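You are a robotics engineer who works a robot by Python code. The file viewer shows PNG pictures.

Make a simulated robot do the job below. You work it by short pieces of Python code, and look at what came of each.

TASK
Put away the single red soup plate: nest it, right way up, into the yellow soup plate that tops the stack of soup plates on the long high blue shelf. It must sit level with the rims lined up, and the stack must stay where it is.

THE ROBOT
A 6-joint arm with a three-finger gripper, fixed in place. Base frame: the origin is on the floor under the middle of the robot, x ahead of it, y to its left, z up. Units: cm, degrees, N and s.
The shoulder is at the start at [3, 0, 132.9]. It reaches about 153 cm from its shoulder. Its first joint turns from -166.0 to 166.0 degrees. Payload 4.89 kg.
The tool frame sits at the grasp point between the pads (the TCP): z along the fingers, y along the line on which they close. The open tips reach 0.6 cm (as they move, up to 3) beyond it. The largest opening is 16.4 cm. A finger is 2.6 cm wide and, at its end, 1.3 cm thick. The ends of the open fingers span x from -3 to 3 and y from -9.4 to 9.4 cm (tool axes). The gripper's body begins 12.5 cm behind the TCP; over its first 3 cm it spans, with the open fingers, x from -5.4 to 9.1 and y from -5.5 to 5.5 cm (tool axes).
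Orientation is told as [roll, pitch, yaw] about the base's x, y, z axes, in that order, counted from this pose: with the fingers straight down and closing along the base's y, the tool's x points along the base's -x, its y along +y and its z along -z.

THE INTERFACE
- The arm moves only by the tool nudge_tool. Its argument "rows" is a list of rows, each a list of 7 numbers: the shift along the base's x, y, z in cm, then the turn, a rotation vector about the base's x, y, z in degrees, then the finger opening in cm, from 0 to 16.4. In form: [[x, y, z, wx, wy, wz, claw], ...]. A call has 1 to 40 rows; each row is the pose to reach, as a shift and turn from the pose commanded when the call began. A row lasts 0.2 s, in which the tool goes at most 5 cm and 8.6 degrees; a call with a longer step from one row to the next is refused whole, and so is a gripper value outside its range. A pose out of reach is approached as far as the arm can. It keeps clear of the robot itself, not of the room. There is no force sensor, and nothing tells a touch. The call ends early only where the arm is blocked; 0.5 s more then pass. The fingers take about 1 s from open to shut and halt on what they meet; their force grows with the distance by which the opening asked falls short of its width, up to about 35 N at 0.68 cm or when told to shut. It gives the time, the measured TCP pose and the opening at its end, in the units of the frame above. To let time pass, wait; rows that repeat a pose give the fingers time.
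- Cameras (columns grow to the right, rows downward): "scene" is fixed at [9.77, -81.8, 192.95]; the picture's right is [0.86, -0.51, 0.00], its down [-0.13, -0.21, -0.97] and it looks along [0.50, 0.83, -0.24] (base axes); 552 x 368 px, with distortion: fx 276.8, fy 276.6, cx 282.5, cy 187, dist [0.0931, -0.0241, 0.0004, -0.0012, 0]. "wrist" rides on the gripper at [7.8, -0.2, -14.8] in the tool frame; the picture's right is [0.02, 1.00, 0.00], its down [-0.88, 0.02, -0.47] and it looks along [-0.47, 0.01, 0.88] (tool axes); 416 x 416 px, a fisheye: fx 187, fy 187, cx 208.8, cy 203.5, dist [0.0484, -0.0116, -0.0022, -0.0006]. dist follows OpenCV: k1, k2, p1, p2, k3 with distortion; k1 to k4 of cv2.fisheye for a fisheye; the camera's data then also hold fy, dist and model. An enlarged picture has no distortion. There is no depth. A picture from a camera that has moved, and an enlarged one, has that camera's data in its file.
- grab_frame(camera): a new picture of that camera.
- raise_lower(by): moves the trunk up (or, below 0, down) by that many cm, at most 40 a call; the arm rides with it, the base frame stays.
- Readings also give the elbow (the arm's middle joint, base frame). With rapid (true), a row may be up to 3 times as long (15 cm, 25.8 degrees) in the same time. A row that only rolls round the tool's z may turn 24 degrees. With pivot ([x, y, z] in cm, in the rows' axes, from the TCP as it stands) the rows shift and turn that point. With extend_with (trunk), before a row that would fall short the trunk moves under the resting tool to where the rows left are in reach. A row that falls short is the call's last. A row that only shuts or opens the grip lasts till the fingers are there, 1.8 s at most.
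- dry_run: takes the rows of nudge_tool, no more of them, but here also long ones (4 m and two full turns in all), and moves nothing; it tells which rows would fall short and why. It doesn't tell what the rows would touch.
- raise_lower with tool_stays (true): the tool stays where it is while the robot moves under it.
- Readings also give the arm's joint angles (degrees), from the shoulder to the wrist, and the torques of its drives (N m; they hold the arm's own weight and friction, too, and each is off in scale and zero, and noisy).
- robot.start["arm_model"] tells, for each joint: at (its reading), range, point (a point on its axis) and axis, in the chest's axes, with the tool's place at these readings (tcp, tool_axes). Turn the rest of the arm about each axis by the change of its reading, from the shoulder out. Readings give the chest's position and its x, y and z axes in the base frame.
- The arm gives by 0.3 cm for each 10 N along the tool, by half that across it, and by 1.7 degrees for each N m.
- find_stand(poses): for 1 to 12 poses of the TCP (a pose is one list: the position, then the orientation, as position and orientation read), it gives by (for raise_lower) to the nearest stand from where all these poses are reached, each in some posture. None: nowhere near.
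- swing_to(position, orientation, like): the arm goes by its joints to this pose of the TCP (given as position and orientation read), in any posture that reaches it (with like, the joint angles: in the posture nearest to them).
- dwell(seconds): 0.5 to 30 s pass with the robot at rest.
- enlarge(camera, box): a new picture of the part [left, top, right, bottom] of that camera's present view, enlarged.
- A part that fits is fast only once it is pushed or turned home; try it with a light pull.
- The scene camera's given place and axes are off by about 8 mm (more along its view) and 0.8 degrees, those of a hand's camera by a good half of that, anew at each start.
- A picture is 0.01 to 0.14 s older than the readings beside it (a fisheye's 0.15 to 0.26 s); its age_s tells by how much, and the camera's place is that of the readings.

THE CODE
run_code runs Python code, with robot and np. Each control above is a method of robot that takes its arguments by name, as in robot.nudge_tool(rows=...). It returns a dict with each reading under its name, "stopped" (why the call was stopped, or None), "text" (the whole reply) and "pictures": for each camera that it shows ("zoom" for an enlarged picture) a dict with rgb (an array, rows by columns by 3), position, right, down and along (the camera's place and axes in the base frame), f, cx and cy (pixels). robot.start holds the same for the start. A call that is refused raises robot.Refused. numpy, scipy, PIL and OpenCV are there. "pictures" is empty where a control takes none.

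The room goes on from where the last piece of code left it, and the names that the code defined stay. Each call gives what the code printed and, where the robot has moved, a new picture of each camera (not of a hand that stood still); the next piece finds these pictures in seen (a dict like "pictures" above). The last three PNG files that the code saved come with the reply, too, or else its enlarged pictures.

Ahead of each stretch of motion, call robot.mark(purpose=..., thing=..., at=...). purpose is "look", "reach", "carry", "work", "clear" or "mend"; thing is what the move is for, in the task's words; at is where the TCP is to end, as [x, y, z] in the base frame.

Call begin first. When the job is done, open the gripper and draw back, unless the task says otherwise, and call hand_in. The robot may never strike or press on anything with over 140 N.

Request:
begin()

```text
The code runs in /workdir/runs/start0.
clock: 0.0
position: [23.98, 36.55, 210.42]
orientation: [0.0, 0.0, 0.1]
grip_width: 16.33
joint angles: [-60.2, 5.8, 0.0, 28.5, 0.0, 90.0, 60.1]
joint torques: [-0.24, -19.12, 0.01, -14.78, -0.2, 0.1, -0.21]
elbow: [5.95, 5.34, 191.77]
trunk travel left (down, up): [-37.6, 1.4]
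chest position: [-0.04, 0.05, 132.77]
chest axes: [[1.0, 0.0004, 0.0], [-0.0004, 1.0, 0.0], [0.0, 0.0, 1.0]]
at 0 s; pictures: scene, wrist
```

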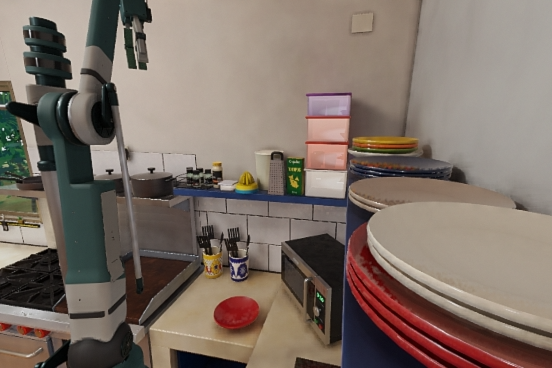

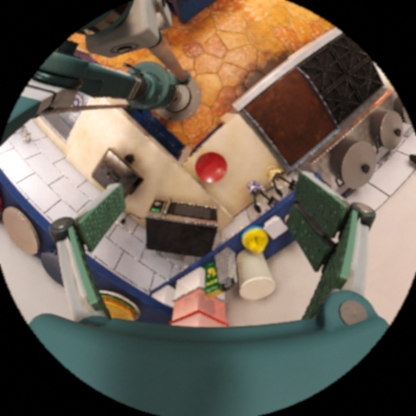

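```python
import json
s=robot.start
for k,v in s.items():
    if k!='pictures': print(k, v)
for c,p in s['pictures'].items():
    print(c,{k:v for k,v in p.items() if k!='rgb'})
from PIL import Image
def save(p,name,scale=1):
    im=Image.fromarray(p['rgb'] if isinstance(p,dict) else p)
    if scale!=1: im=im.resize((int(im.width*scale),int(im.height*scale)),Image.LANCZOS)
    im.save(name)
z1=robot.enlarge(camera='scene',box=[335,110,435,190])['pictures']['zoom']
z2=robot.enlarge(camera='scene',box=[190,275,290,350])['pictures']['zoom']
for z in (z1,z2): print({k:(v if k!='rgb' else v.shape) for k,v in z.items()})
save(z1,'z1.png');save(z2,'z2.png');save(s['pictures']['scene'],'sc.png',2.5)
```

```text
stopped None
text clock: 0.0
position: [23.98, 36.55, 210.42]
orientation: [0.0, 0.0, 0.1]
grip_width: 16.33
joint angles: [-60.2, 5.8, 0.0, 28.5, 0.0, 90.0, 60.1]
joint torques: [-0.24, -19.12, 0.01, -14.78, -0.2, 0.1, -0.21]
elbow: [5.95, 5.34, 191.77]
trunk travel left (down, up): [-37.6, 1.4]
chest position: [-0.04, 0.05, 132.77]
chest axes: [[1.0, 0.0004, 0.0], [-0.0004, 1.0, 0.0], [0.0, 0.0, 1.0]]
clock 0.0
position [23.98, 36.55, 210.42]
orientation [0.0, 0.0, 0.1]
grip_width 16.33
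joint angles [-60.2, 5.8, 0.0, 28.5, 0.0, 90.0, 60.1]
joint torques [-0.24, -19.12, 0.01, -14.78, -0.2, 0.1, -0.21]
elbow [5.95, 5.34, 191.77]
trunk travel left (down, up) [-37.6, 1.4]
chest position [-0.04, 0.05, 132.77]
chest axes [[1.0, 0.0004, 0.0], [-0.0004, 1.0, 0.0], [0.0, 0.0, 1.0]]
arm_model {'at': [-60.15, 5.8, 0.0, 28.48, 0.0, 90.0, 60.13], 'range': [[-164.0, 164.0], [-52.0, 84.0], [0.0, 0.0], [28.0, 167.0], [-164.0, 164.0], [-115.0, 115.0], [-172.0, 172.0]], 'point': [[3.0, 0.0, -17.8], [3.0, 0.0, 0.0], [3.89, 1.56, 17.69], [5.98, 5.19, 58.98], [18.97, 27.83, 107.07], [23.95, 36.5, 107.07], [23.95, 36.5, 100.57]], 'axis': [[0.0, 0.0, -1.0], [0.0, 0.0, 0.0], [0.0, 0.0, 0.0], [0.0, 0.0, 0.0], [0.4977, 0.8673, 0.0], [-0.8673, 0.4977, -0.0001], [0.0001, 0.0, -1.0]], 'slides': [False, False, False, False, False, False, False], 'tcp': [23.95, 36.5, 77.37], 'tool_axes': [[-1.0, -0.0004, -0.0001], [-0.0004, 1.0, 0.0], [0.0001, 0.0, -1.0]]}
scene {'position': array([  9.77, -81.8 , 192.95]), 'right': array([ 0.8573, -0.5149,  0.    ]), 'down': array([-0.1255, -0.2089, -0.9699]), 'along': array([ 0.4994,  0.8314, -0.2437]), 'f': 276.8, 'cx': 282.5, 'cy': 187.0, 'fy': 276.6, 'dist': array([ 0.0931, -0.0241,  0.0004, -0.0012,  0.    ]), 'model': 'radial', 'age_s': 0.072}
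wrist {'position': array([ 16.1 ,  36.32, 224.93]), 'right': array([-2.320e-02,  9.998e-01, -9.000e-04]), 'down': array([0.8803, 0.0209, 0.4739]), 'along': array([ 0.4738,  0.0102, -0.8806]), 'f': 187.0, 'cx': 208.8, 'cy': 203.5, 'fy': 187.0, 'dist': array([ 0.0484, -0.0116, -0.0022, -0.0006]), 'model': 'fisheye', 'age_s': 0.178}
{'position': array([  9.77, -81.8 , 192.95]), 'right': array([ 0.8573, -0.5149,  0.    ]), 'down': array([-0.1255, -0.2089, -0.9699]), 'along': array([ 0.4994,  0.8314, -0.2437]), 'f': 1299.2, 'cx': -195.9, 'cy': 358.3, 'age_s': 0.072, 'rgb': (372, 552, 3)}
{'position': array([  9.77, -81.8 , 192.95]), 'right': array([ 0.8573, -0.5149,  0.    ]), 'down': array([-0.1255, -0.2089, -0.9699]), 'along': array([ 0.4994,  0.8314, -0.2437]), 'f': 1428.5, 'cx': 490.6, 'cy': -446.0, 'age_s': 0.072, 'rgb': (372, 552, 3)}
at 0 s; pictures: z1.png, z2.png, sc.png
```

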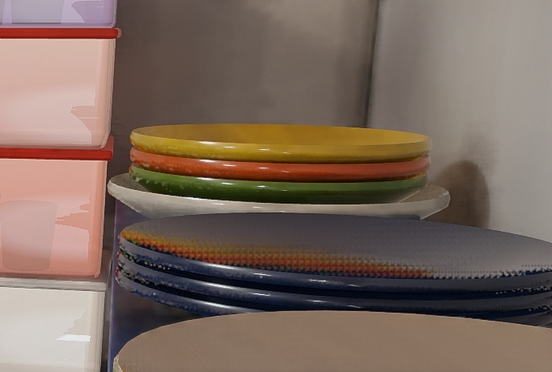

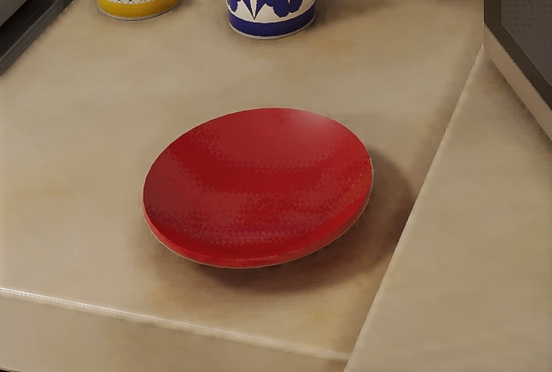

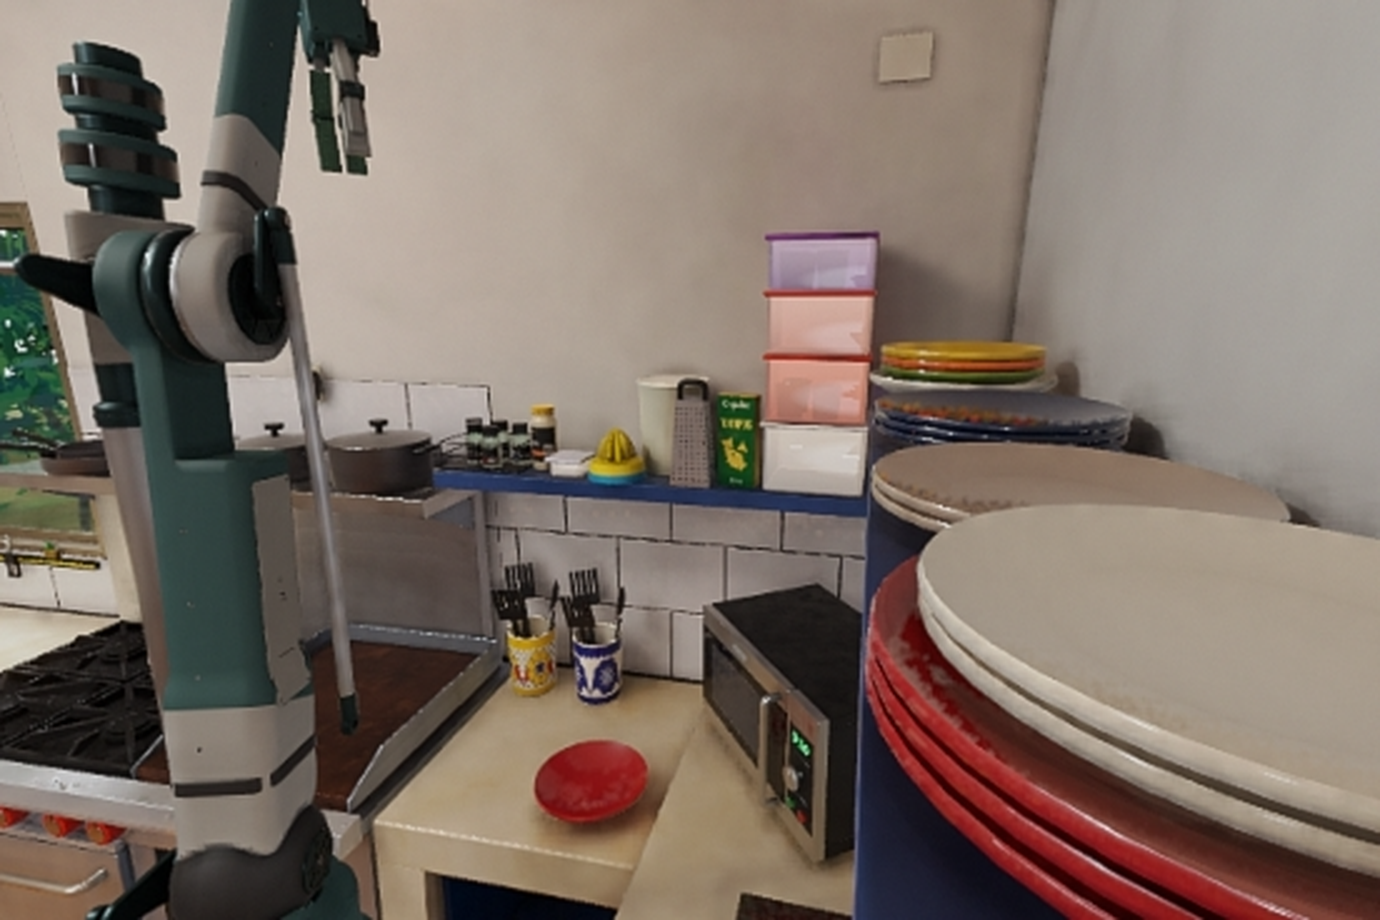

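```python
w1=robot.enlarge(camera='wrist',box=[175,133,245,203])['pictures']['zoom']
w2=robot.enlarge(camera='wrist',box=[70,255,170,355])['pictures']['zoom']
for z in (w1,w2): print({k:(v if k!='rgb' else v.shape) for k,v in z.items()})
save(w1,'w1.png',2);save(w2,'w2.png',2);save(s['pictures']['wrist'],'wr.png',2.5)
```

```text
{'position': array([ 16.1 ,  36.32, 224.93]), 'right': array([-2.320e-02,  9.998e-01, -9.000e-04]), 'down': array([0.8803, 0.0209, 0.4739]), 'along': array([ 0.4738,  0.0102, -0.8806]), 'f': 1053.9, 'cx': 200.4, 'cy': 418.6, 'age_s': 0.178, 'rgb': (416, 416, 3)}
{'position': array([ 16.1 ,  36.32, 224.93]), 'right': array([-2.320e-02,  9.998e-01, -9.000e-04]), 'down': array([0.8803, 0.0209, 0.4739]), 'along': array([ 0.4738,  0.0102, -0.8806]), 'f': 402.5, 'cx': 494.2, 'cy': -114.8, 'age_s': 0.178, 'rgb': (416, 416, 3)}
at 0 s; pictures: w1.png, w2.png, wr.png
```

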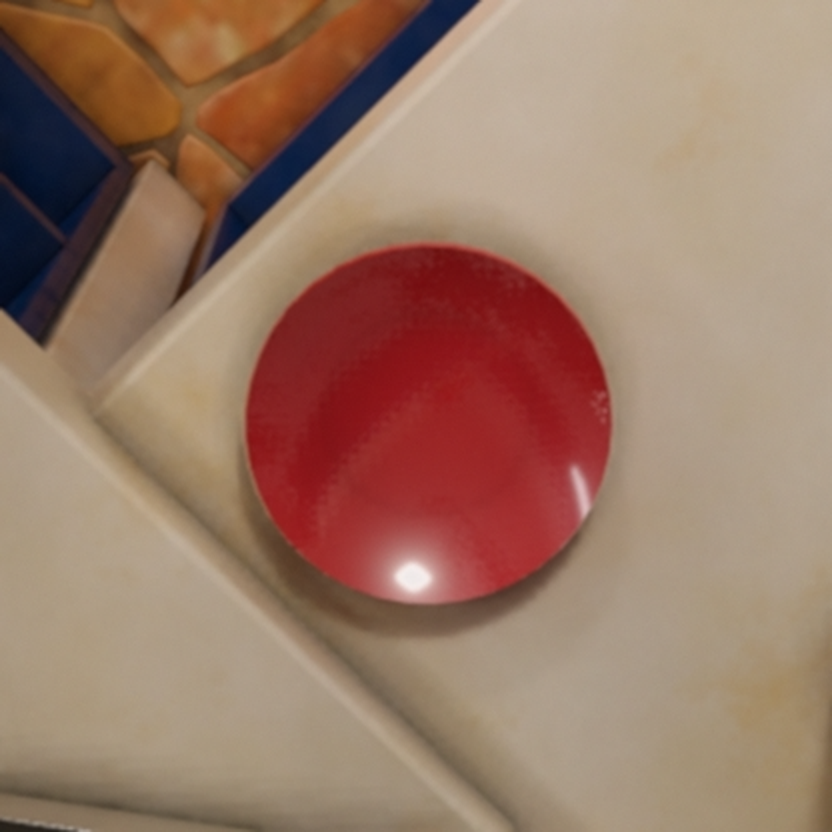

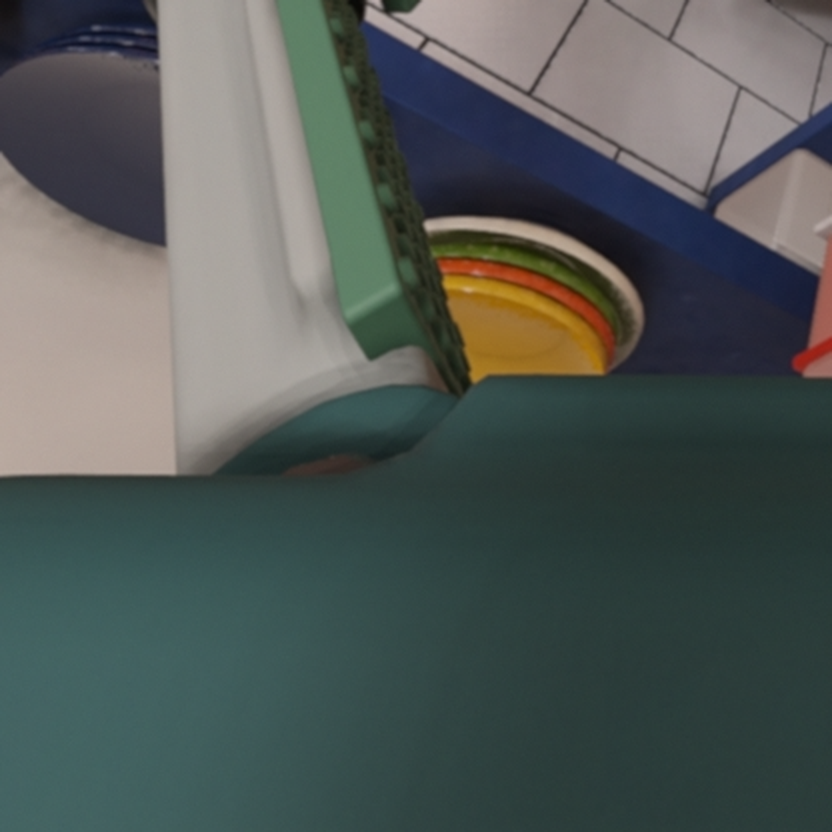

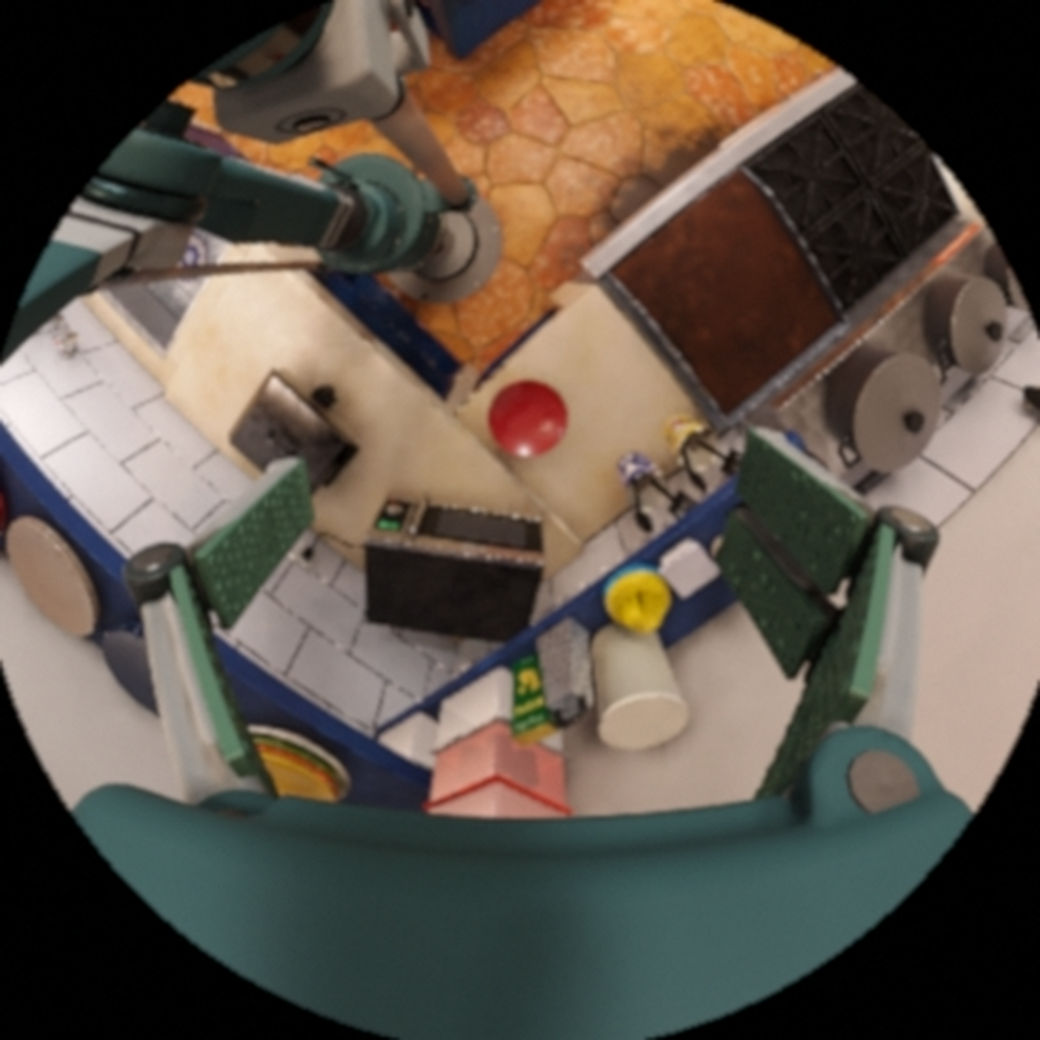

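```python
import cv2
from scipy.optimize import least_squares
from scipy.spatial.transform import Rotation as Rot
def axes(p): return np.array([p['right'],p['down'],p['along']],float)
def ray(p,u,v):
    fx=p['f'];fy=p.get('fy',fx)
    K=np.array([[fx,0,p['cx']],[0,fy,p['cy']],[0,0,1.]])
    m=p.get('model')
    pt=np.array([[[u,v]]],float)
    if m=='fisheye':
        xd=(u-p['cx'])/fx; yd=(v-p['cy'])/fy; r=np.hypot(xd,yd); th=r;k=p['dist']
        for _ in range(30): th=r/(1+k[0]*th**2+k[1]*th**4+k[2]*th**6+k[3]*th**8)
        d=np.array([np.sin(th)*xd/max(r,1e-9),np.sin(th)*yd/max(r,1e-9),np.cos(th)])
    elif m=='radial':
        x,y=cv2.undistortPoints(pt,K,np.array(p['dist']))[0,0]; d=np.array([x,y,1.])
    else: d=np.array([(u-p['cx'])/fx,(v-p['cy'])/fy,1.])
    d=axes(p).T@d
    return np.array(p['position'],float),d/np.linalg.norm(d)
def proj(p,P):
    P=np.atleast_2d(P); c=(P-p['position'])@axes(p).T
    fx=p['f'];fy=p.get('fy',fx);m=p.get('model')
    if m=='fisheye':
        r=np.hypot(c[:,0],c[:,1]);th=np.arctan2(r,c[:,2]);k=p['dist']
        td=th*(1+k[0]*th**2+k[1]*th**4+k[2]*th**6+k[3]*th**8)
        x=td*c[:,0]/r;y=td*c[:,1]/r
    else:
        x=c[:,0]/c[:,2];y=c[:,1]/c[:,2]
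        if m=='radial':
            k1,k2,p1,p2,k3=p['dist'];r2=x*x+y*y;f=1+k1*r2+k2*r2**2+k3*r2**3
            x,y=x*f+2*p1*x*y+p2*(r2+2*x*x),y*f+p1*(r2+2*y*y)+2*p2*x*y
    return np.c_[fx*x+p['cx'],fy*y+p['cy']]
def tri(*rs):
    A=np.zeros((3,3));b=np.zeros(3)
    for o,d in rs:
        M=np.eye(3)-np.outer(d,d);A+=M;b+=M@o
    X=np.linalg.solve(A,b)
    return X,[np.linalg.norm(np.cross(X-o,d)) for o,d in rs]
def onz(r,z):
    o,d=r;return o+d*(z-o[2])/d[2]
np.set_printoptions(precision=2,suppress=True,linewidth=160)
S0=s['pictures']['scene'];W0=s['pictures']['wrist']
print('plate',tri(ray(z2,258,183),ray(w1,429/2,423/2)))
print('lid corner purple', )
print('juicer tip',tri(ray(S0,617/2.5,430/2.5),ray(W0,641/2.5,607/2.5)))
print('pot knob',tri(ray(S0,379/2.5,422/2.5),ray(W0,914/2.5,420/2.5)))
print('counter corner',tri(ray(z2,349,358),ray(w1,100/2,412/2)))
# circle fits
def circ_fit(obs,x0,fix=None):
    def res(x):
        r=[]
        for p,pts in obs:
            t=np.linspace(0,2*np.pi,1440)
            C=proj(p,np.c_[x[0]+x[3]*np.cos(t),x[1]+x[3]*np.sin(t),np.full_like(t,x[2])])
            for q in pts:
                d=np.hypot(*(C-q).T);i=d.argmin();a=C[(i+1)%1439]-C[(i-1)%1439];a/=np.linalg.norm(a)
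                r.append(a[0]*(q-C[i])[1]-a[1]*(q-C[i])[0])
        return np.array(r)
    o=least_squares(res,x0,diff_step=1e-4);return o.x,o.fun
wp=np.array([(429,243),(612,420),(425,604),(246,420),(300,294),(560,295),(560,548),(295,548)])/2
print(circ_fit([(w1,wp),(z2,np.array([(143,200),(275,108),(373,170),(200,125),(340,123),(240,260),(175,249),(320,237)]))],[52,35,95,11]))
yp=np.array([(131,133),(431,141),(280,124),(200,125),(360,128),(280,147),(200,143),(360,148)])
print(circ_fit([(w2,np.array([(450,278),(500,283),(550,302),(585,330),(603,365)])/2),(z1,yp)],[85,-10,185,11]))
```

```text
plate (array([55.36, 39.02, 94.69]), [np.float64(0.9001460426169325), np.float64(0.9001460426169496)])
lid corner purple
juicer tip (array([ 69.94,  58.43, 162.9 ]), [np.float64(1.0330701683156995), np.float64(1.0330701683157009)])
pot knob (array([ 29.8 , 104.87, 161.89]), [np.float64(1.018966856841807), np.float64(1.0189668568418129)])
counter corner (array([55.89, 17.71, 90.5 ]), [np.float64(1.4048060239162903), np.float64(1.4048060239163023)])
(array([55.52, 39.06, 94.87, 11.69]), array([-9.64, -1.95,  9.41,  0.57, -5.41, -7.56,  5.25,  7.39,  8.32, -1.66, -8.03,  1.88, -5.21,  2.1 ,  9.79, -5.55]))
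(array([ 73.03, -12.35, 186.3 ,  22.55]), array([-32.16, -25.98,  -8.79,  11.78,  31.43, -20.72,   8.17,  -5.25, -10.46,  -2.29, -11.74, -17.61,  -6.12]))
at 0 s; pictures: none, as the robot has not moved
```

```python
def circ_pts(c,r,n=1440):
    t=np.linspace(0,2*np.pi,n);return np.c_[c[0]+r*np.cos(t),c[1]+r*np.sin(t),np.full_like(t,c[2])]
def cres(p,pts,c,r):
    C=proj(p,circ_pts(c,r));out=[]
    for q in pts:
        d=np.hypot(*(C-q).T);i=d.argmin();a=C[(i+1)%1439]-C[(i-1)%1439];a/=np.linalg.norm(a)
        out.append(a[0]*(q-C[i])[1]-a[1]*(q-C[i])[0])
    return np.array(out)
def fitR(p,pts,r,x0):
    o=least_squares(lambda x:cres(p,pts,x,r),x0,diff_step=1e-4);return o.x,o.fun
for r in (11,11.3,11.6):
    print(r,fitR(w1,wp,r,[55,39,95]))
    print(r,fitR(z2,np.array([(143,200),(275,108),(373,170),(200,125),(340,123),(240,260),(175,249),(320,237)]),r,[55,39,95]))
    o,d=ray(z1,281,136)
    print(r,fitR(z1,yp,r,o+d*110))
print(tri(ray(z1,281,136),ray(w2,490/2,365/2)))
# container corner
print('lid near corner',tri(ray(S0,767/2.5,292/2.5),ray(W0,568/2.5,812/2.5)))
```

```text
11 (array([ 54.26,  38.76, 102.73]), array([ 0.2 , -0.67,  0.73, -0.92,  0.36,  0.34, -0.17,  0.16]))
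11 (array([ 52.02,  32.34, 100.5 ]), array([-1.37, -0.13,  1.19, -0.55,  0.42, -0.2 ,  3.03, -2.92]))
11 (array([ 93.22, -13.66, 185.26]), array([-0.26, -0.62,  1.33,  0.04,  0.74,  0.8 ,  0.4 ,  1.32]))
11.3 (array([55.31, 38.82, 99.4 ]), array([ 0.2 , -0.67,  0.73, -0.92,  0.36,  0.34, -0.17,  0.16]))
11.3 (array([53.17, 35.45, 97.97]), array([-1.37, -0.13,  1.2 , -0.54,  0.42, -0.2 ,  3.03, -2.92]))
11.3 (array([ 95.53, -11.77, 185.05]), array([-0.25, -0.6 ,  1.34,  0.05,  0.75,  0.8 ,  0.4 ,  1.32]))
11.6 (array([56.35, 38.89, 96.07]), array([ 0.2 , -0.67,  0.73, -0.92,  0.36,  0.34, -0.17,  0.16]))
11.6 (array([54.32, 38.57, 95.45]), array([-1.37, -0.13,  1.2 , -0.54,  0.42, -0.2 ,  3.03, -2.92]))
11.6 (array([ 97.81,  -9.92, 184.84]), array([-0.25, -0.6 ,  1.34,  0.05,  0.75,  0.8 ,  0.4 ,  1.32]))
(array([101.07,  -7.92, 184.89]), [np.float64(0.45554867483613826), np.float64(0.4555486748361592)])
lid near corner (array([ 98.95,  45.13, 189.94]), [np.float64(3.7434437553290936), np.float64(3.7434437553291073)])
at 0 s; pictures: none, as the robot has not moved
```

```python
g1=robot.enlarge(camera='scene',box=[90,0,190,80])['pictures']['zoom']
z3=robot.enlarge(camera='scene',box=[340,125,432,175])['pictures']['zoom']
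z4=robot.enlarge(camera='scene',box=[192,282,284,343])['pictures']['zoom']
save(g1,'g1.png',2);save(z3,'z3.png',2.5);save(z4,'z4.png',2.5)
for z in (g1,z3,z4): print({k:(v if k!='rgb' else v.shape) for k,v in z.items() if k in('f','cx','cy','rgb')})
```

```text
{'f': 1333.3, 'cx': 931.6, 'cy': 865.0, 'rgb': (372, 552, 3)}
{'f': 1714.1, 'cx': -353.6, 'cy': 413.3, 'rgb': (372, 552, 3)}
{'f': 1693.3, 'cx': 542.4, 'cy': -564.2, 'rgb': (372, 552, 3)}
at 0 s; pictures: g1.png, z3.png, z4.png
```

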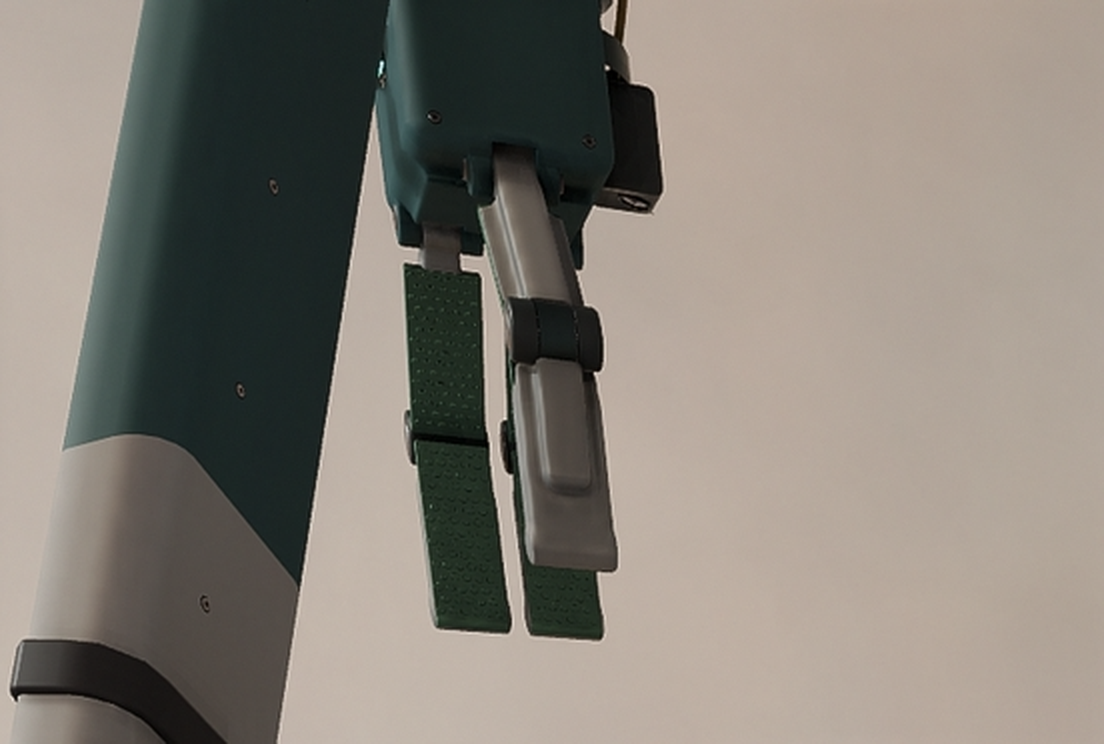

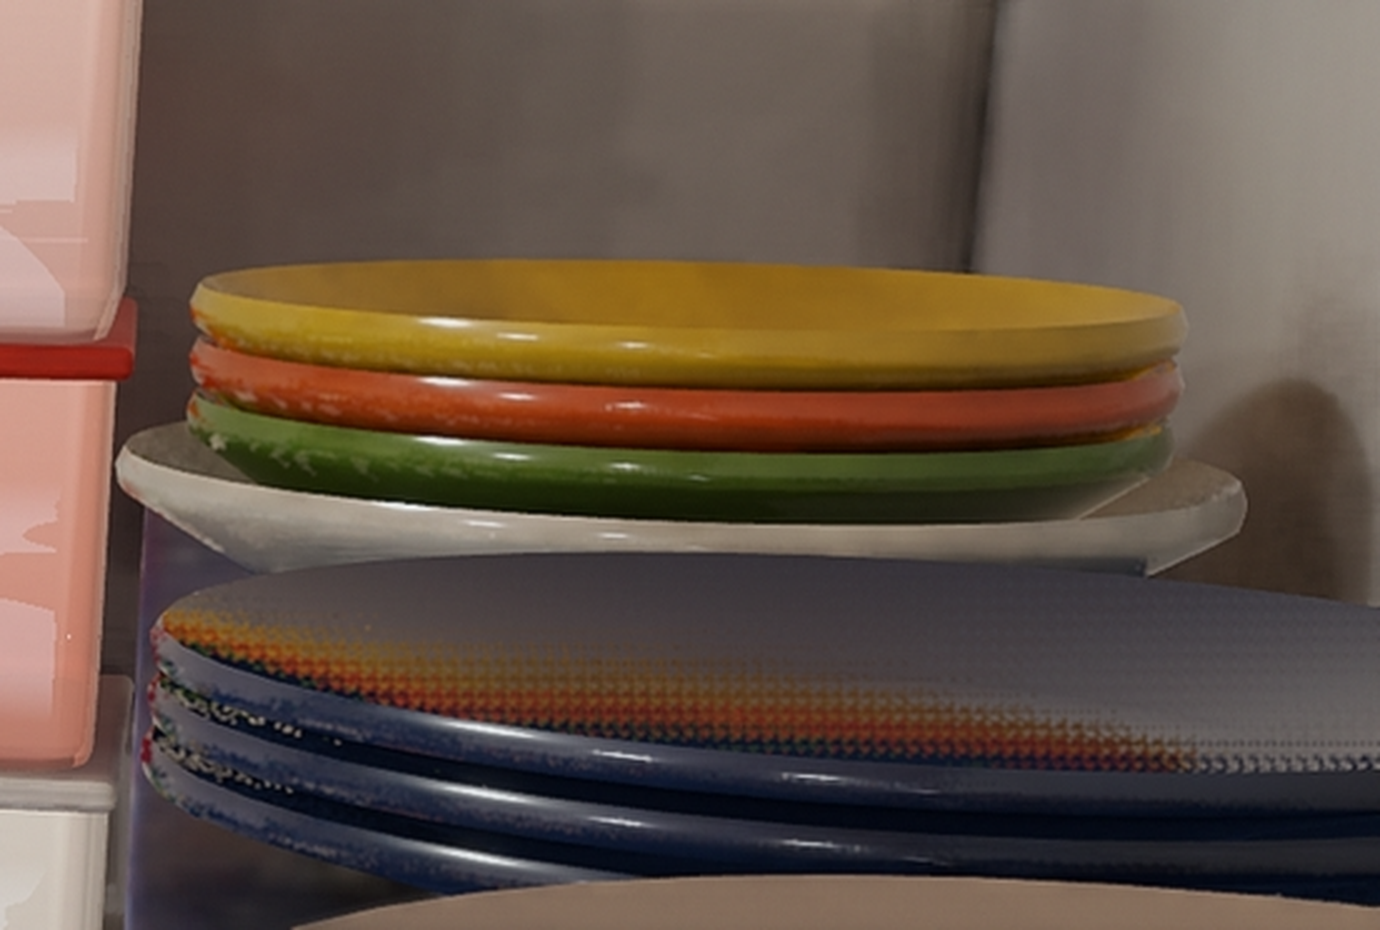

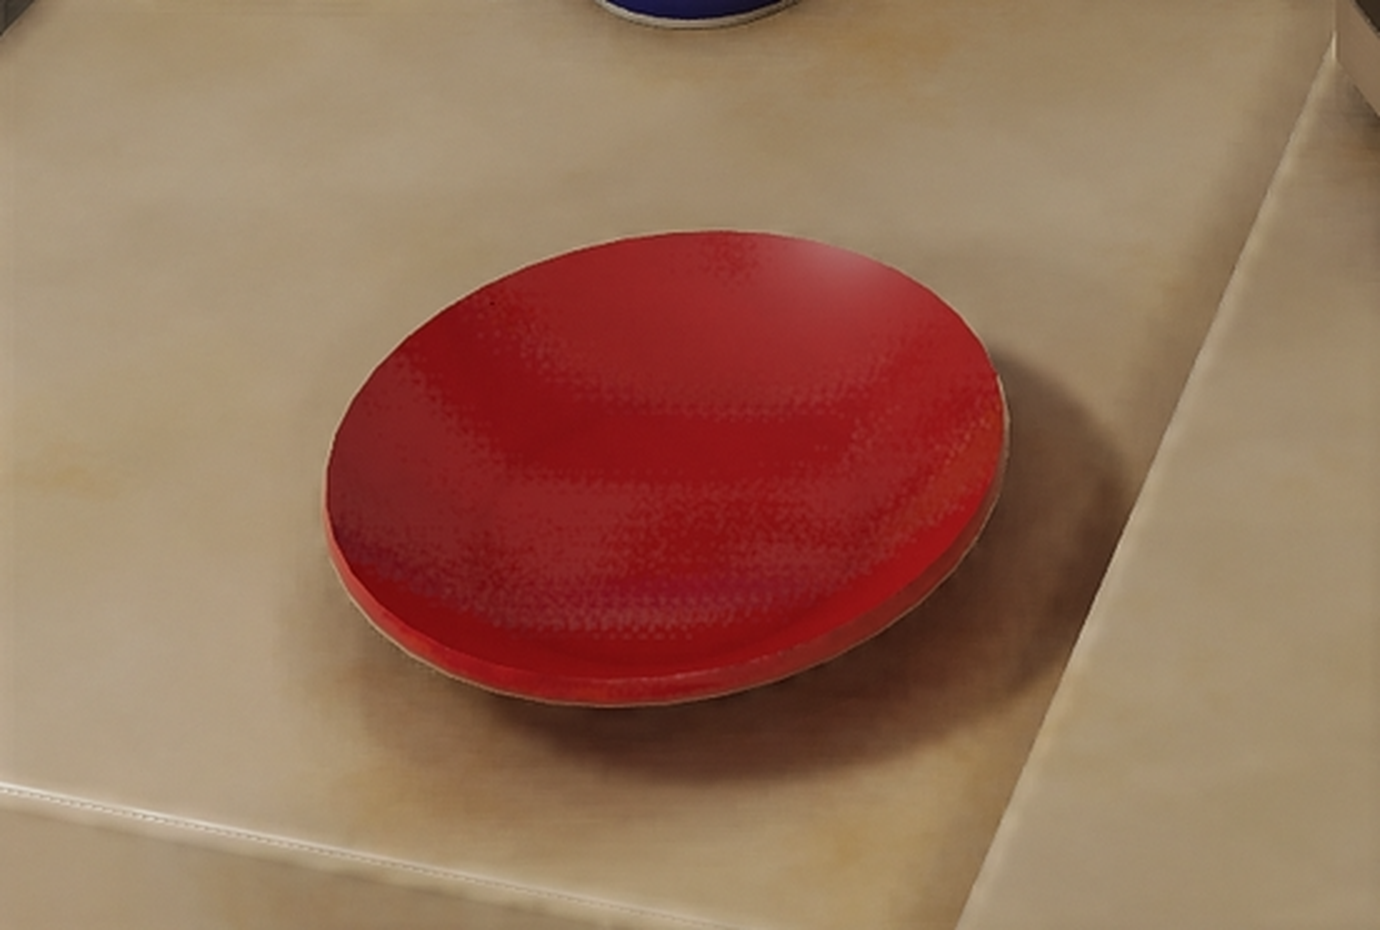

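```python
R0=np.diag([-1.,1,-1])
def Rgrip(psi,th,roll=0):
    p,t=np.radians([psi,th])
    z=np.array([np.cos(t)*np.cos(p),np.cos(t)*np.sin(p),-np.sin(t)]);y=np.array([np.sin(t)*np.cos(p),np.sin(t)*np.sin(p),np.cos(t)])
    R=np.c_[np.cross(y,z),y,z]
    return R@Rot.from_euler('z',roll,degrees=True).as_matrix()
def R2o(R): return Rot.from_matrix(R@R0.T).as_euler('xyz',degrees=True)
def o2R(o): return Rot.from_euler('xyz',o,degrees=True).as_matrix()@R0
def row(P0,Ra,P,R,g): return [float(v) for v in (*(np.array(P)-P0),*Rot.from_matrix(R@Ra.T).as_rotvec(degrees=True),g)]
Pc=np.array(s['position']);Rc=o2R(s['orientation'])
def hd(psi): return np.array([np.cos(np.radians(psi)),np.sin(np.radians(psi)),0])
for psi in (-20,0,20,35,50,70):
    P=np.array([55.5,39,94.5])-11*hd(psi);R=Rgrip(psi,33)
    print(psi,P,R2o(R))
    print(robot.find_stand(poses=[[*map(float,P),*map(float,R2o(R))]])['text'])
    print(robot.dry_run(rows=[row(Pc,Rc,P-8*R[:,2]+[0,0,10],R,5),row(Pc,Rc,P,R,5)])['text'])
for psi in (-6,-25,-43):
    P=np.array([98,-10,187])-11*hd(psi);R=Rgrip(psi,37)
    print(psi,P,R2o(R))
    print(robot.find_stand(poses=[[*map(float,P),*map(float,R2o(R))]])['text'])
    print(robot.dry_run(rows=[row(Pc,Rc,P,R,5)])['text'])
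# wall slope
C=np.array([97.8,-9.9,184.8]);n=C-S0['position'];n[2]=0;n/=np.linalg.norm(n)
def onplane(r,C,n): o,d=r;return o+d*((C-o)@n)/(d@n)
tt=np.array([n[1],-n[0],0])
for q in [(203,280),(190,303),(196,325),(203,337),(190,360),(198,390),(187,412),(195,436),(215,455),(250,483),(1180,305),(1186,325),(1176,352),(1175,425),(1168,463),(1125,490),(1080,517),(117,462),(1246,497),(250,570),(1150,572)]:
    X=onplane(ray(z3,q[0]/2.5,q[1]/2.5),C,n);print(q,round((X-C)@tt,2),round(X[2],2))
```

```text
-20 [45.16 42.76 94.5 ] [  57.    0. -110.]
by: -20.0
would fall short: row 1, 2 (row 1: the arm would meet the robot's body; short by 69.1 cm and 81.0 degrees; the last pose is in reach with the trunk moved by -20.0 cm; with extend_with the robot looks for a place from which the rows are in reach)
0 [44.5 39.  94.5] [ 57.   0. -90.]
by: None
would fall short: row 1, 2 (row 1: the arm would meet the robot's body; short by 12.1 cm and 12.0 degrees; the last pose is in reach with the trunk moved by -35.0 cm; with extend_with the robot looks for a place from which the rows are in reach)
20 [45.16 35.24 94.5 ] [ 57.   0. -70.]
by: None
would fall short: row 1, 2 (row 1: joint 3 at its end (1 is at the shoulder); short by 11.4 cm and 9.0 degrees; the last pose is in reach with the trunk moved by -30.0 cm; with extend_with the robot looks for a place from which the rows are in reach)
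35 [46.49 32.69 94.5 ] [ 57.   0. -55.]
by: None
would fall short: row 1, 2 (row 1: joint 3 at its end (1 is at the shoulder); short by 11.5 cm and 8.0 degrees; the last pose is in reach with the trunk moved by -30.0 cm; with extend_with the robot looks for a place from which the rows are in reach)
50 [48.43 30.57 94.5 ] [ 57.   0. -40.]
by: None
would fall short: row 1, 2 (row 1: joint 3 at its end (1 is at the shoulder); short by 11.4 cm and 8.0 degrees; the last pose is in reach with the trunk moved by -30.0 cm; with extend_with the robot looks for a place from which the rows are in reach)
70 [51.74 28.66 94.5 ] [ 57.   0. -20.]
by: -30.0
would fall short: row 1, 2 (row 1: joint 3 at its end (1 is at the shoulder); short by 10.3 cm and 6.0 degrees; the last pose is in reach with the trunk moved by -30.0 cm; with extend_with the robot looks for a place from which the rows are in reach)
-6 [ 87.06  -8.85 187.  ] [ 53.   0. -96.]
by: 0.0
every row is in reach
-25 [ 88.03  -5.35 187.  ] [  53.    0. -115.]
by: 0.0
every row is in reach
-43 [ 89.96  -2.5  187.  ] [  53.    0. -133.]
by: 0.0
every row is in reach
(203, 280) -11.35 184.94
(190, 303) -11.64 184.35
(196, 325) -11.46 183.8
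(203, 337) -11.27 183.5
(190, 360) -11.56 182.91
(198, 390) -11.31 182.15
(187, 412) -11.55 181.58
(195, 436) -11.32 180.97
(215, 455) -10.78 180.5
(250, 483) -9.87 179.82
(1180, 305) 11.35 184.91
(1186, 325) 11.53 184.44
(1176, 352) 11.38 183.8
(1175, 425) 11.54 182.07
(1168, 463) 11.49 181.16
(1125, 490) 10.61 180.48
(1080, 517) 9.69 179.79
(117, 462) -13.25 180.23
(1246, 497) 13.26 180.42
(250, 570) -9.72 177.58
(1150, 572) 11.37 178.53
at 0 s; pictures: scene, wrist
```

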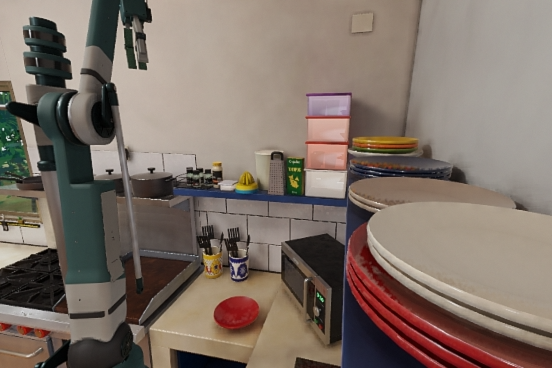

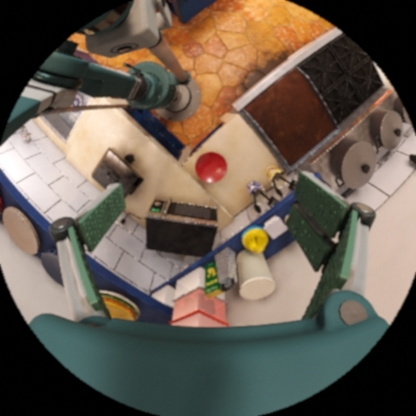

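```python
print('blue thing behind',onz(ray(W0,462/2.5,57/2.5),0),onz(ray(W0,425/2.5,10/2.5),90))
print('stove corner',onz(ray(W0,585/2.5,265/2.5),88),'counter edge',onz(ray(W0,310/2.5,272/2.5),91),onz(ray(W0,440/2.5,398/2.5),91))
robot.mark(purpose='reach',thing='red soup plate',at=[46.5,31.5,94.5])
r=robot.raise_lower(by=-35);print(r['text'])
Pc=np.array(r['position']);Rc=o2R(r['orientation'])
for psi in (30,40,50):
    P=np.array([55.5,39,94.5])-11.5*hd(psi);R=Rgrip(psi,35)
    print(psi,robot.dry_run(rows=[row(Pc,Rc,P-8*R[:,2]+[0,0,10],R,5),row(Pc,Rc,P-8*R[:,2],R,5),row(Pc,Rc,P+[0,0,-2],R,5)])['text'])
```

```text
blue thing behind [-90.99   6.85   0.  ] [-65.6    7.75  90.  ]
stove corner [12.41 53.63 88.  ] counter edge [ 12.58 -24.66  91.  ] [51.63 12.81 91.  ]
clock: 4.8
position: [23.89, 36.42, 175.29]
orientation: [0.0, 0.0, 0.1]
grip_width: 16.33
joint angles: [-60.2, 5.6, 0.0, 28.6, 0.0, 90.0, 60.1]
joint torques: [-0.54, -19.34, -0.03, -14.64, -0.27, 0.17, -0.23]
elbow: [6.02, 4.94, 157.04]
trunk travel left (down, up): [-2.6, 36.4]
chest position: [0.03, 0.06, 97.97]
chest axes: [[1.0, 0.0, 0.0], [0.0, 1.0, -0.0001], [0.0, 0.0001, 1.0]]
30 every row is in reach
40 every row is in reach
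50 every row is in reach
at 5 s; pictures: scene, wrist
```

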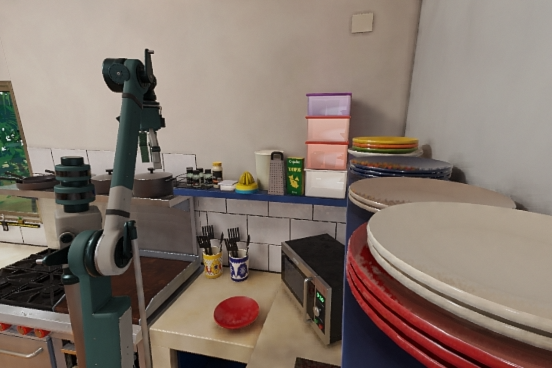

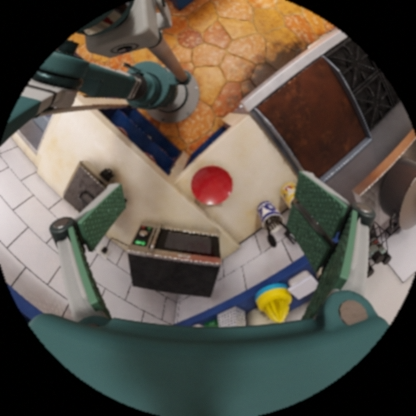

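```python
W1=seen['wrist'];Pw1=Pc.copy()
w3=robot.enlarge(camera='wrist',box=[177,151,247,221])['pictures']['zoom']
def red_outline(p,n=60,thr=0.36):
    im=p['rgb'].astype(float)
    red=(im[...,0]-im[...,1])/(im[...,0]+im[...,1]+10)
    m=(red>thr).astype(np.uint8)
    m=cv2.morphologyEx(m,cv2.MORPH_OPEN,np.ones((3,3),np.uint8))
    cs,_=cv2.findContours(m,cv2.RETR_EXTERNAL,cv2.CHAIN_APPROX_NONE)
    h,w=m.shape
    c=min([c for c in cs if cv2.contourArea(c)>2000],key=lambda c:np.hypot(*(c[:,0].mean(0)-[w/2,h/2])))[:,0].astype(float)
    ctr=c.mean(0);c=c+0.5*(c-ctr)/np.linalg.norm(c-ctr,axis=1)[:,None]
    return c[np.linspace(0,len(c)-1,n).astype(int)]
o1=red_outline(w1);o3=red_outline(w3)
for p,o in((w1,o1),(w3,o3)):
    x,f=fitR(p,o,11.6,[55,39,95]);print(x,f.std(),np.abs(f).max())
o=least_squares(lambda x:np.r_[cres(w1,o1,x[:3],x[3]),cres(w3,o3,x[:3],x[3])],[55,39,95,11.6],diff_step=1e-4);print(o.x,o.fun.std())
save(w3,'w3.png',2)
g2=robot.enlarge(camera='scene',box=[110,110,202,175])['pictures']['zoom'];save(g2,'g2.png',2)
print(proj(g2,Pc)*2)
```

```text
[57.64 38.83 89.16] 8.00526142335982 27.362527207524764
[56.75 39.   92.11] 7.675782785534007 26.648362484701458
[56.25 38.88 93.4  11.37] 7.933506540455282
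[[552.01 606.82]]
at 5 s; pictures: w3.png, g2.png
```

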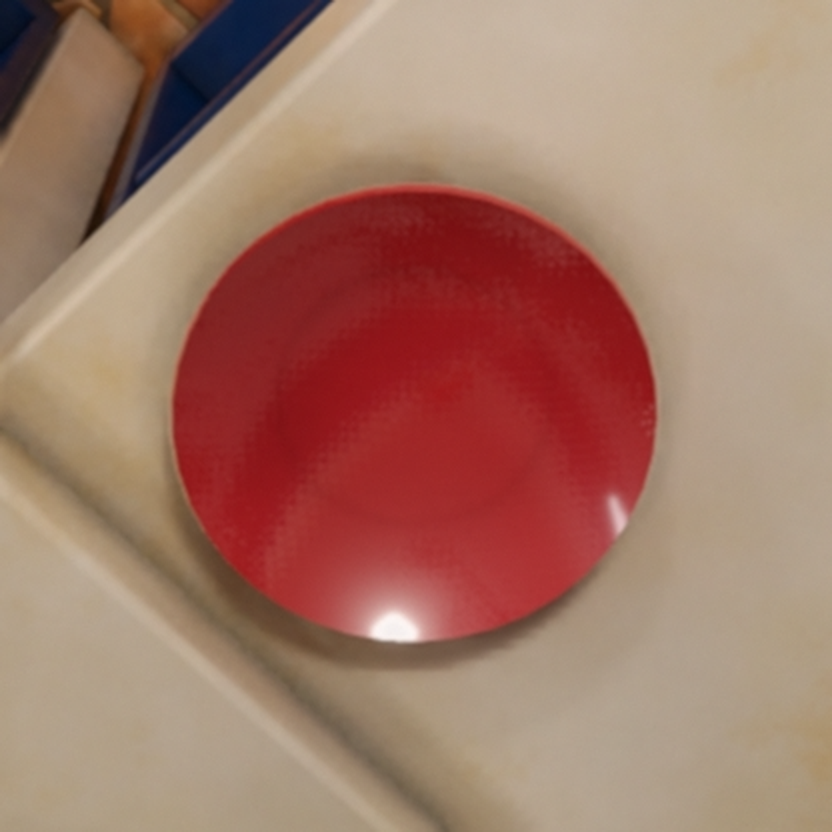

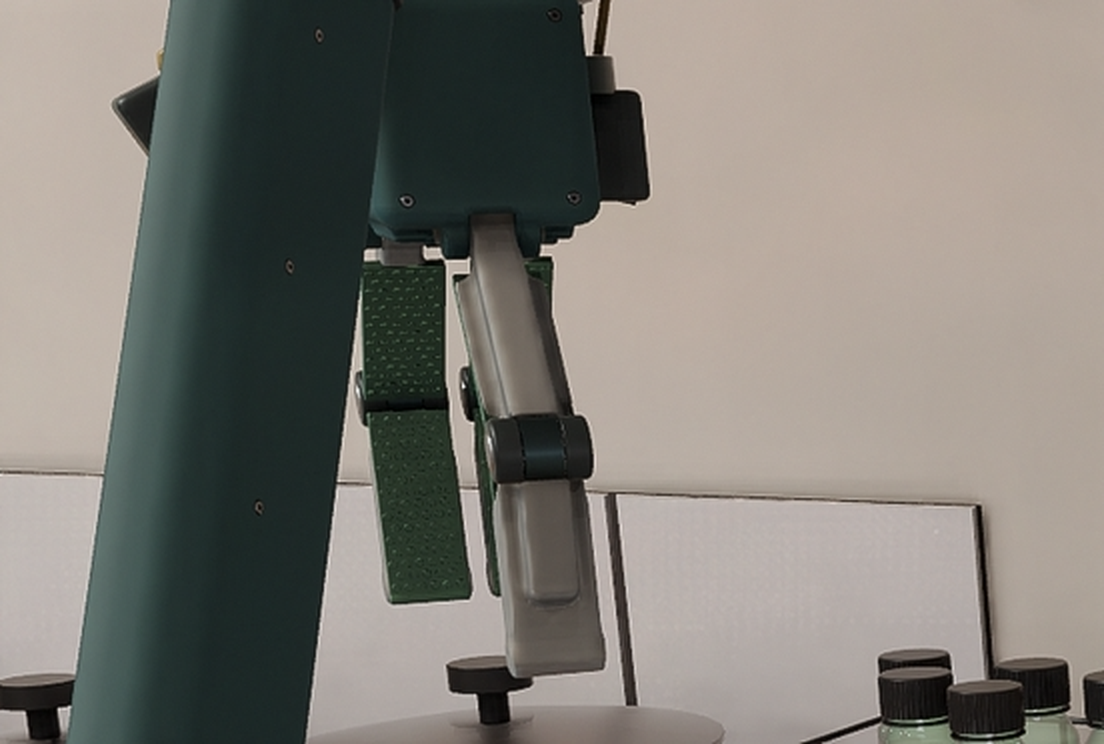

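```python
from scipy.ndimage import map_coordinates,gaussian_filter
def redness(p):
    im=p['rgb'].astype(float);return gaussian_filter(im[...,0]-im[...,1],0.7)
def edge_pts(p,C,f=None,w=8,step=20,sel=None):
    f=redness(p) if f is None else f;out=[];ctr=C.mean(0)
    for i in range(0,1439,step):
        if sel is not None and not sel(i/4.,C[i]): continue
        a=C[(i+1)%1439]-C[(i-1)%1439];a/=np.linalg.norm(a);n=np.array([a[1],-a[0]])
        if n@(C[i]-ctr)<0:n=-n
        t=np.arange(-w,w+.01,.1);q=C[i]+t[:,None]*n
        if q.min()<1 or q[:,0].max()>f.shape[1]-2 or q[:,1].max()>f.shape[0]-2: continue
        v=map_coordinates(f,[q[:,1],q[:,0]],order=3,prefilter=False);g=-np.gradient(v);j=g.argmax()
        if g[j]>0.8: out.append(q[j])
    return np.array(out)
o1=edge_pts(w1,proj(w1,circ_pts([56.35,38.9,96],11.6)));o3=edge_pts(w3,proj(w3,circ_pts([56.3,38.9,96],11.6)))
for p,o in((w1,o1),(w3,o3)):
    x,f=fitR(p,o,11.6,[55,39,95]);print(len(o),x,f.std(),np.abs(f).max())
o=least_squares(lambda x:np.r_[cres(w1,o1,x[:3],x[3]),cres(w3,o3,x[:3],x[3])],[55,39,95,11.6],diff_step=1e-4,loss='soft_l1',f_scale=.3);print(o.x,o.fun.std())
print(tri(ray(w1,100/2,412/2),ray(w3,0,380/2)))
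```

```text
70 [56.3  38.79 95.93] 1.0344960945317117 6.976085786267374
67 [55.83 38.96 95.64] 0.7662853747398047 1.4803050514335307
[57.89 39.03 90.84 12.15] 1.2525295571876467
(array([62.03, 15.64, 75.58]), [np.float64(0.2568884995688395), np.float64(0.25688849956885107)])
at 5 s; pictures: none, as the robot has not moved
```

```python
from scipy.spatial.transform import Slerp
from scipy.interpolate import CubicSpline, PchipInterpolator
cmdP=np.array([23.98,36.55,210.42-35]);cmdP=Pc.copy();cmdR=Rc.copy();cmdG=16.4
def plan(way,vmax=4.4,wmax=7,nmin=3):
    """way: list of (P,R,g) after the present pose; smooth path with eased ends"""
    Ps=np.array([cmdP]+[w[0] for w in way]);Rs=[cmdR]+[w[1] for w in way];Gs=np.array([cmdG]+[w[2] for w in way])
    rv=np.array([Rot.from_matrix(R@cmdR.T).as_rotvec(degrees=True) for R in Rs])
    d=np.maximum(np.maximum(np.linalg.norm(np.diff(Ps,axis=0),axis=1)/vmax,np.linalg.norm(np.diff(rv,axis=0),axis=1)/wmax),1e-2)
    u=np.r_[0,np.cumsum(d)];Y=np.c_[Ps-cmdP,rv,Gs];f=PchipInterpolator(u,Y) if len(way)>1 else (lambda t:Y[0]+np.outer(t/u[-1],Y[1]-Y[0]))
    for n in range(nmin,41):
        k=np.arange(n)+.5;v=np.minimum(1,np.minimum(k,n-k)/3.);t=np.cumsum(v)/v.sum()*u[-1]
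        rows=f(t);D=np.diff(np.r_[Y[:1],rows],axis=0)
        if np.linalg.norm(D[:,:3],axis=1).max()<=vmax*1.05 and np.linalg.norm(D[:,3:6],axis=1).max()<=wmax*1.05: break
    rows[:,6]=np.clip(rows[:,6],0,16.4)
    return [[float(v) for v in r] for r in rows]
def go(rows,**k):
    global cmdP,cmdR,cmdG,last
    r=robot.nudge_tool(rows=rows,**k);print(r['text']);last=r
    if r['stopped']: cmdP=np.array(r['position']);cmdR=o2R(r['orientation'])
    else: cmdP=cmdP+rows[-1][:3];cmdR=Rot.from_rotvec(rows[-1][3:6],degrees=True).as_matrix()@cmdR
    cmdG=rows[-1][6]
    print('cmd',cmdP,R2o(cmdR),'stopped',r['stopped']);return r
psi=40;Rg=Rgrip(psi,35)
rim=np.array([55.8,39,95.0])-11.6*hd(psi)
pre=rim-11*Rg[:,2]+[0,0,0.5]
rows=plan([(pre,Rg,3.5)])
print(len(rows),robot.dry_run(rows=rows)['text'])
```

```text
20 every row is in reach
at 5 s; pictures: scene, wrist
```

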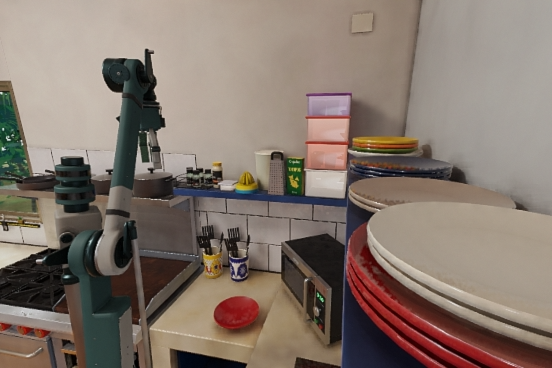

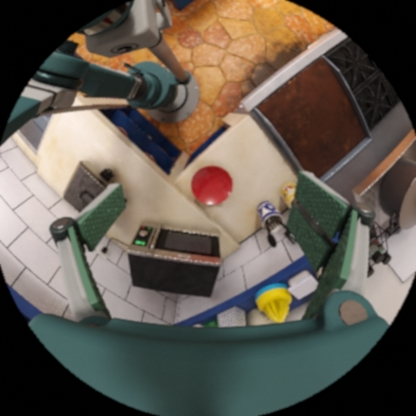

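```python
robot.mark(purpose='reach',thing='red soup plate',at=[float(v) for v in pre])
r=go(rows)
```

```text
clock: 9.8
position: [40.16, 25.95, 101.82]
orientation: [55.2, 0.0, -50.0]
grip_width: 3.43
joint angles: [-28.9, -39.2, 0.0, 117.3, 15.5, 36.4, 71.1]
joint torques: [-0.02, 3.74, -0.07, -27.24, 0.14, -2.17, -0.18]
elbow: [-29.61, -18.04, 143.87]
joints allow a turn about the tool's z of: [100.0, -240.0]
trunk travel left (down, up): [-2.6, 36.4]
chest position: [0.03, 0.05, 97.96]
chest axes: [[1.0, 0.0, 0.0], [0.0, 1.0, 0.0001], [0.0, -0.0001, 1.0]]
cmd [ 40.01  25.75 101.81] [ 55.   0. -50.] stopped None
at 10 s; pictures: scene, wrist
```

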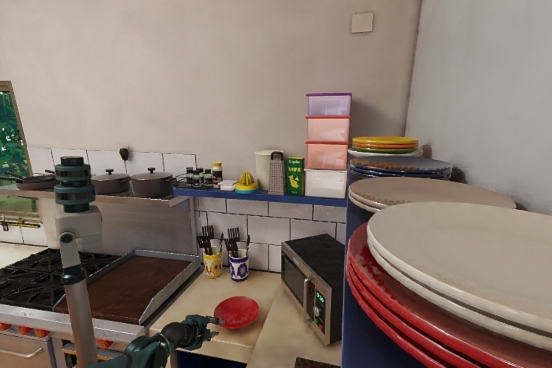

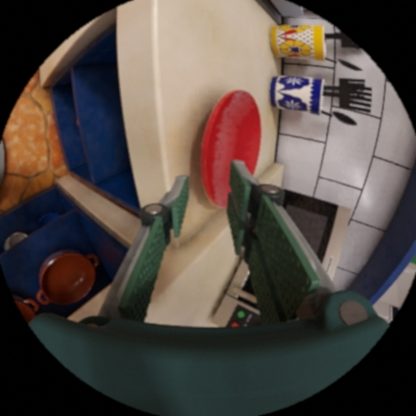

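```python
W2=seen['wrist'];L2=last
w4=robot.enlarge(camera='wrist',box=[150,80,290,220])['pictures']['zoom']
w5=robot.enlarge(camera='wrist',box=[130,140,290,300])['pictures']['zoom']
z5=robot.enlarge(camera='scene',box=[175,290,267,352])['pictures']['zoom']
def draw(p,curves,name,sc=2.5,pts=None):
    im=np.array(Image.fromarray(p['rgb']).resize((int(p['rgb'].shape[1]*sc),int(p['rgb'].shape[0]*sc)),Image.LANCZOS))
    for C in curves:
        for q in proj(p,C)[::8]:
            cv2.circle(im,(int(round((q[0]+.5)*sc-.5)),int(round((q[1]+.5)*sc-.5))),1,(0,255,255),-1)
    if pts is not None:
        for q in proj(p,pts): cv2.drawMarker(im,(int(round((q[0]+.5)*sc-.5)),int(round((q[1]+.5)*sc-.5))),(255,255,0),cv2.MARKER_CROSS,12,1)
    Image.fromarray(im).save(name)
draw(w4,[circ_pts([55.8,39,95.6],11.6)],'w4.png');save(w5,'w5.png',2.5);save(z5,'z5.png',2.5)
```

```text
at 10 s; pictures: w4.png, w5.png, z5.png
```

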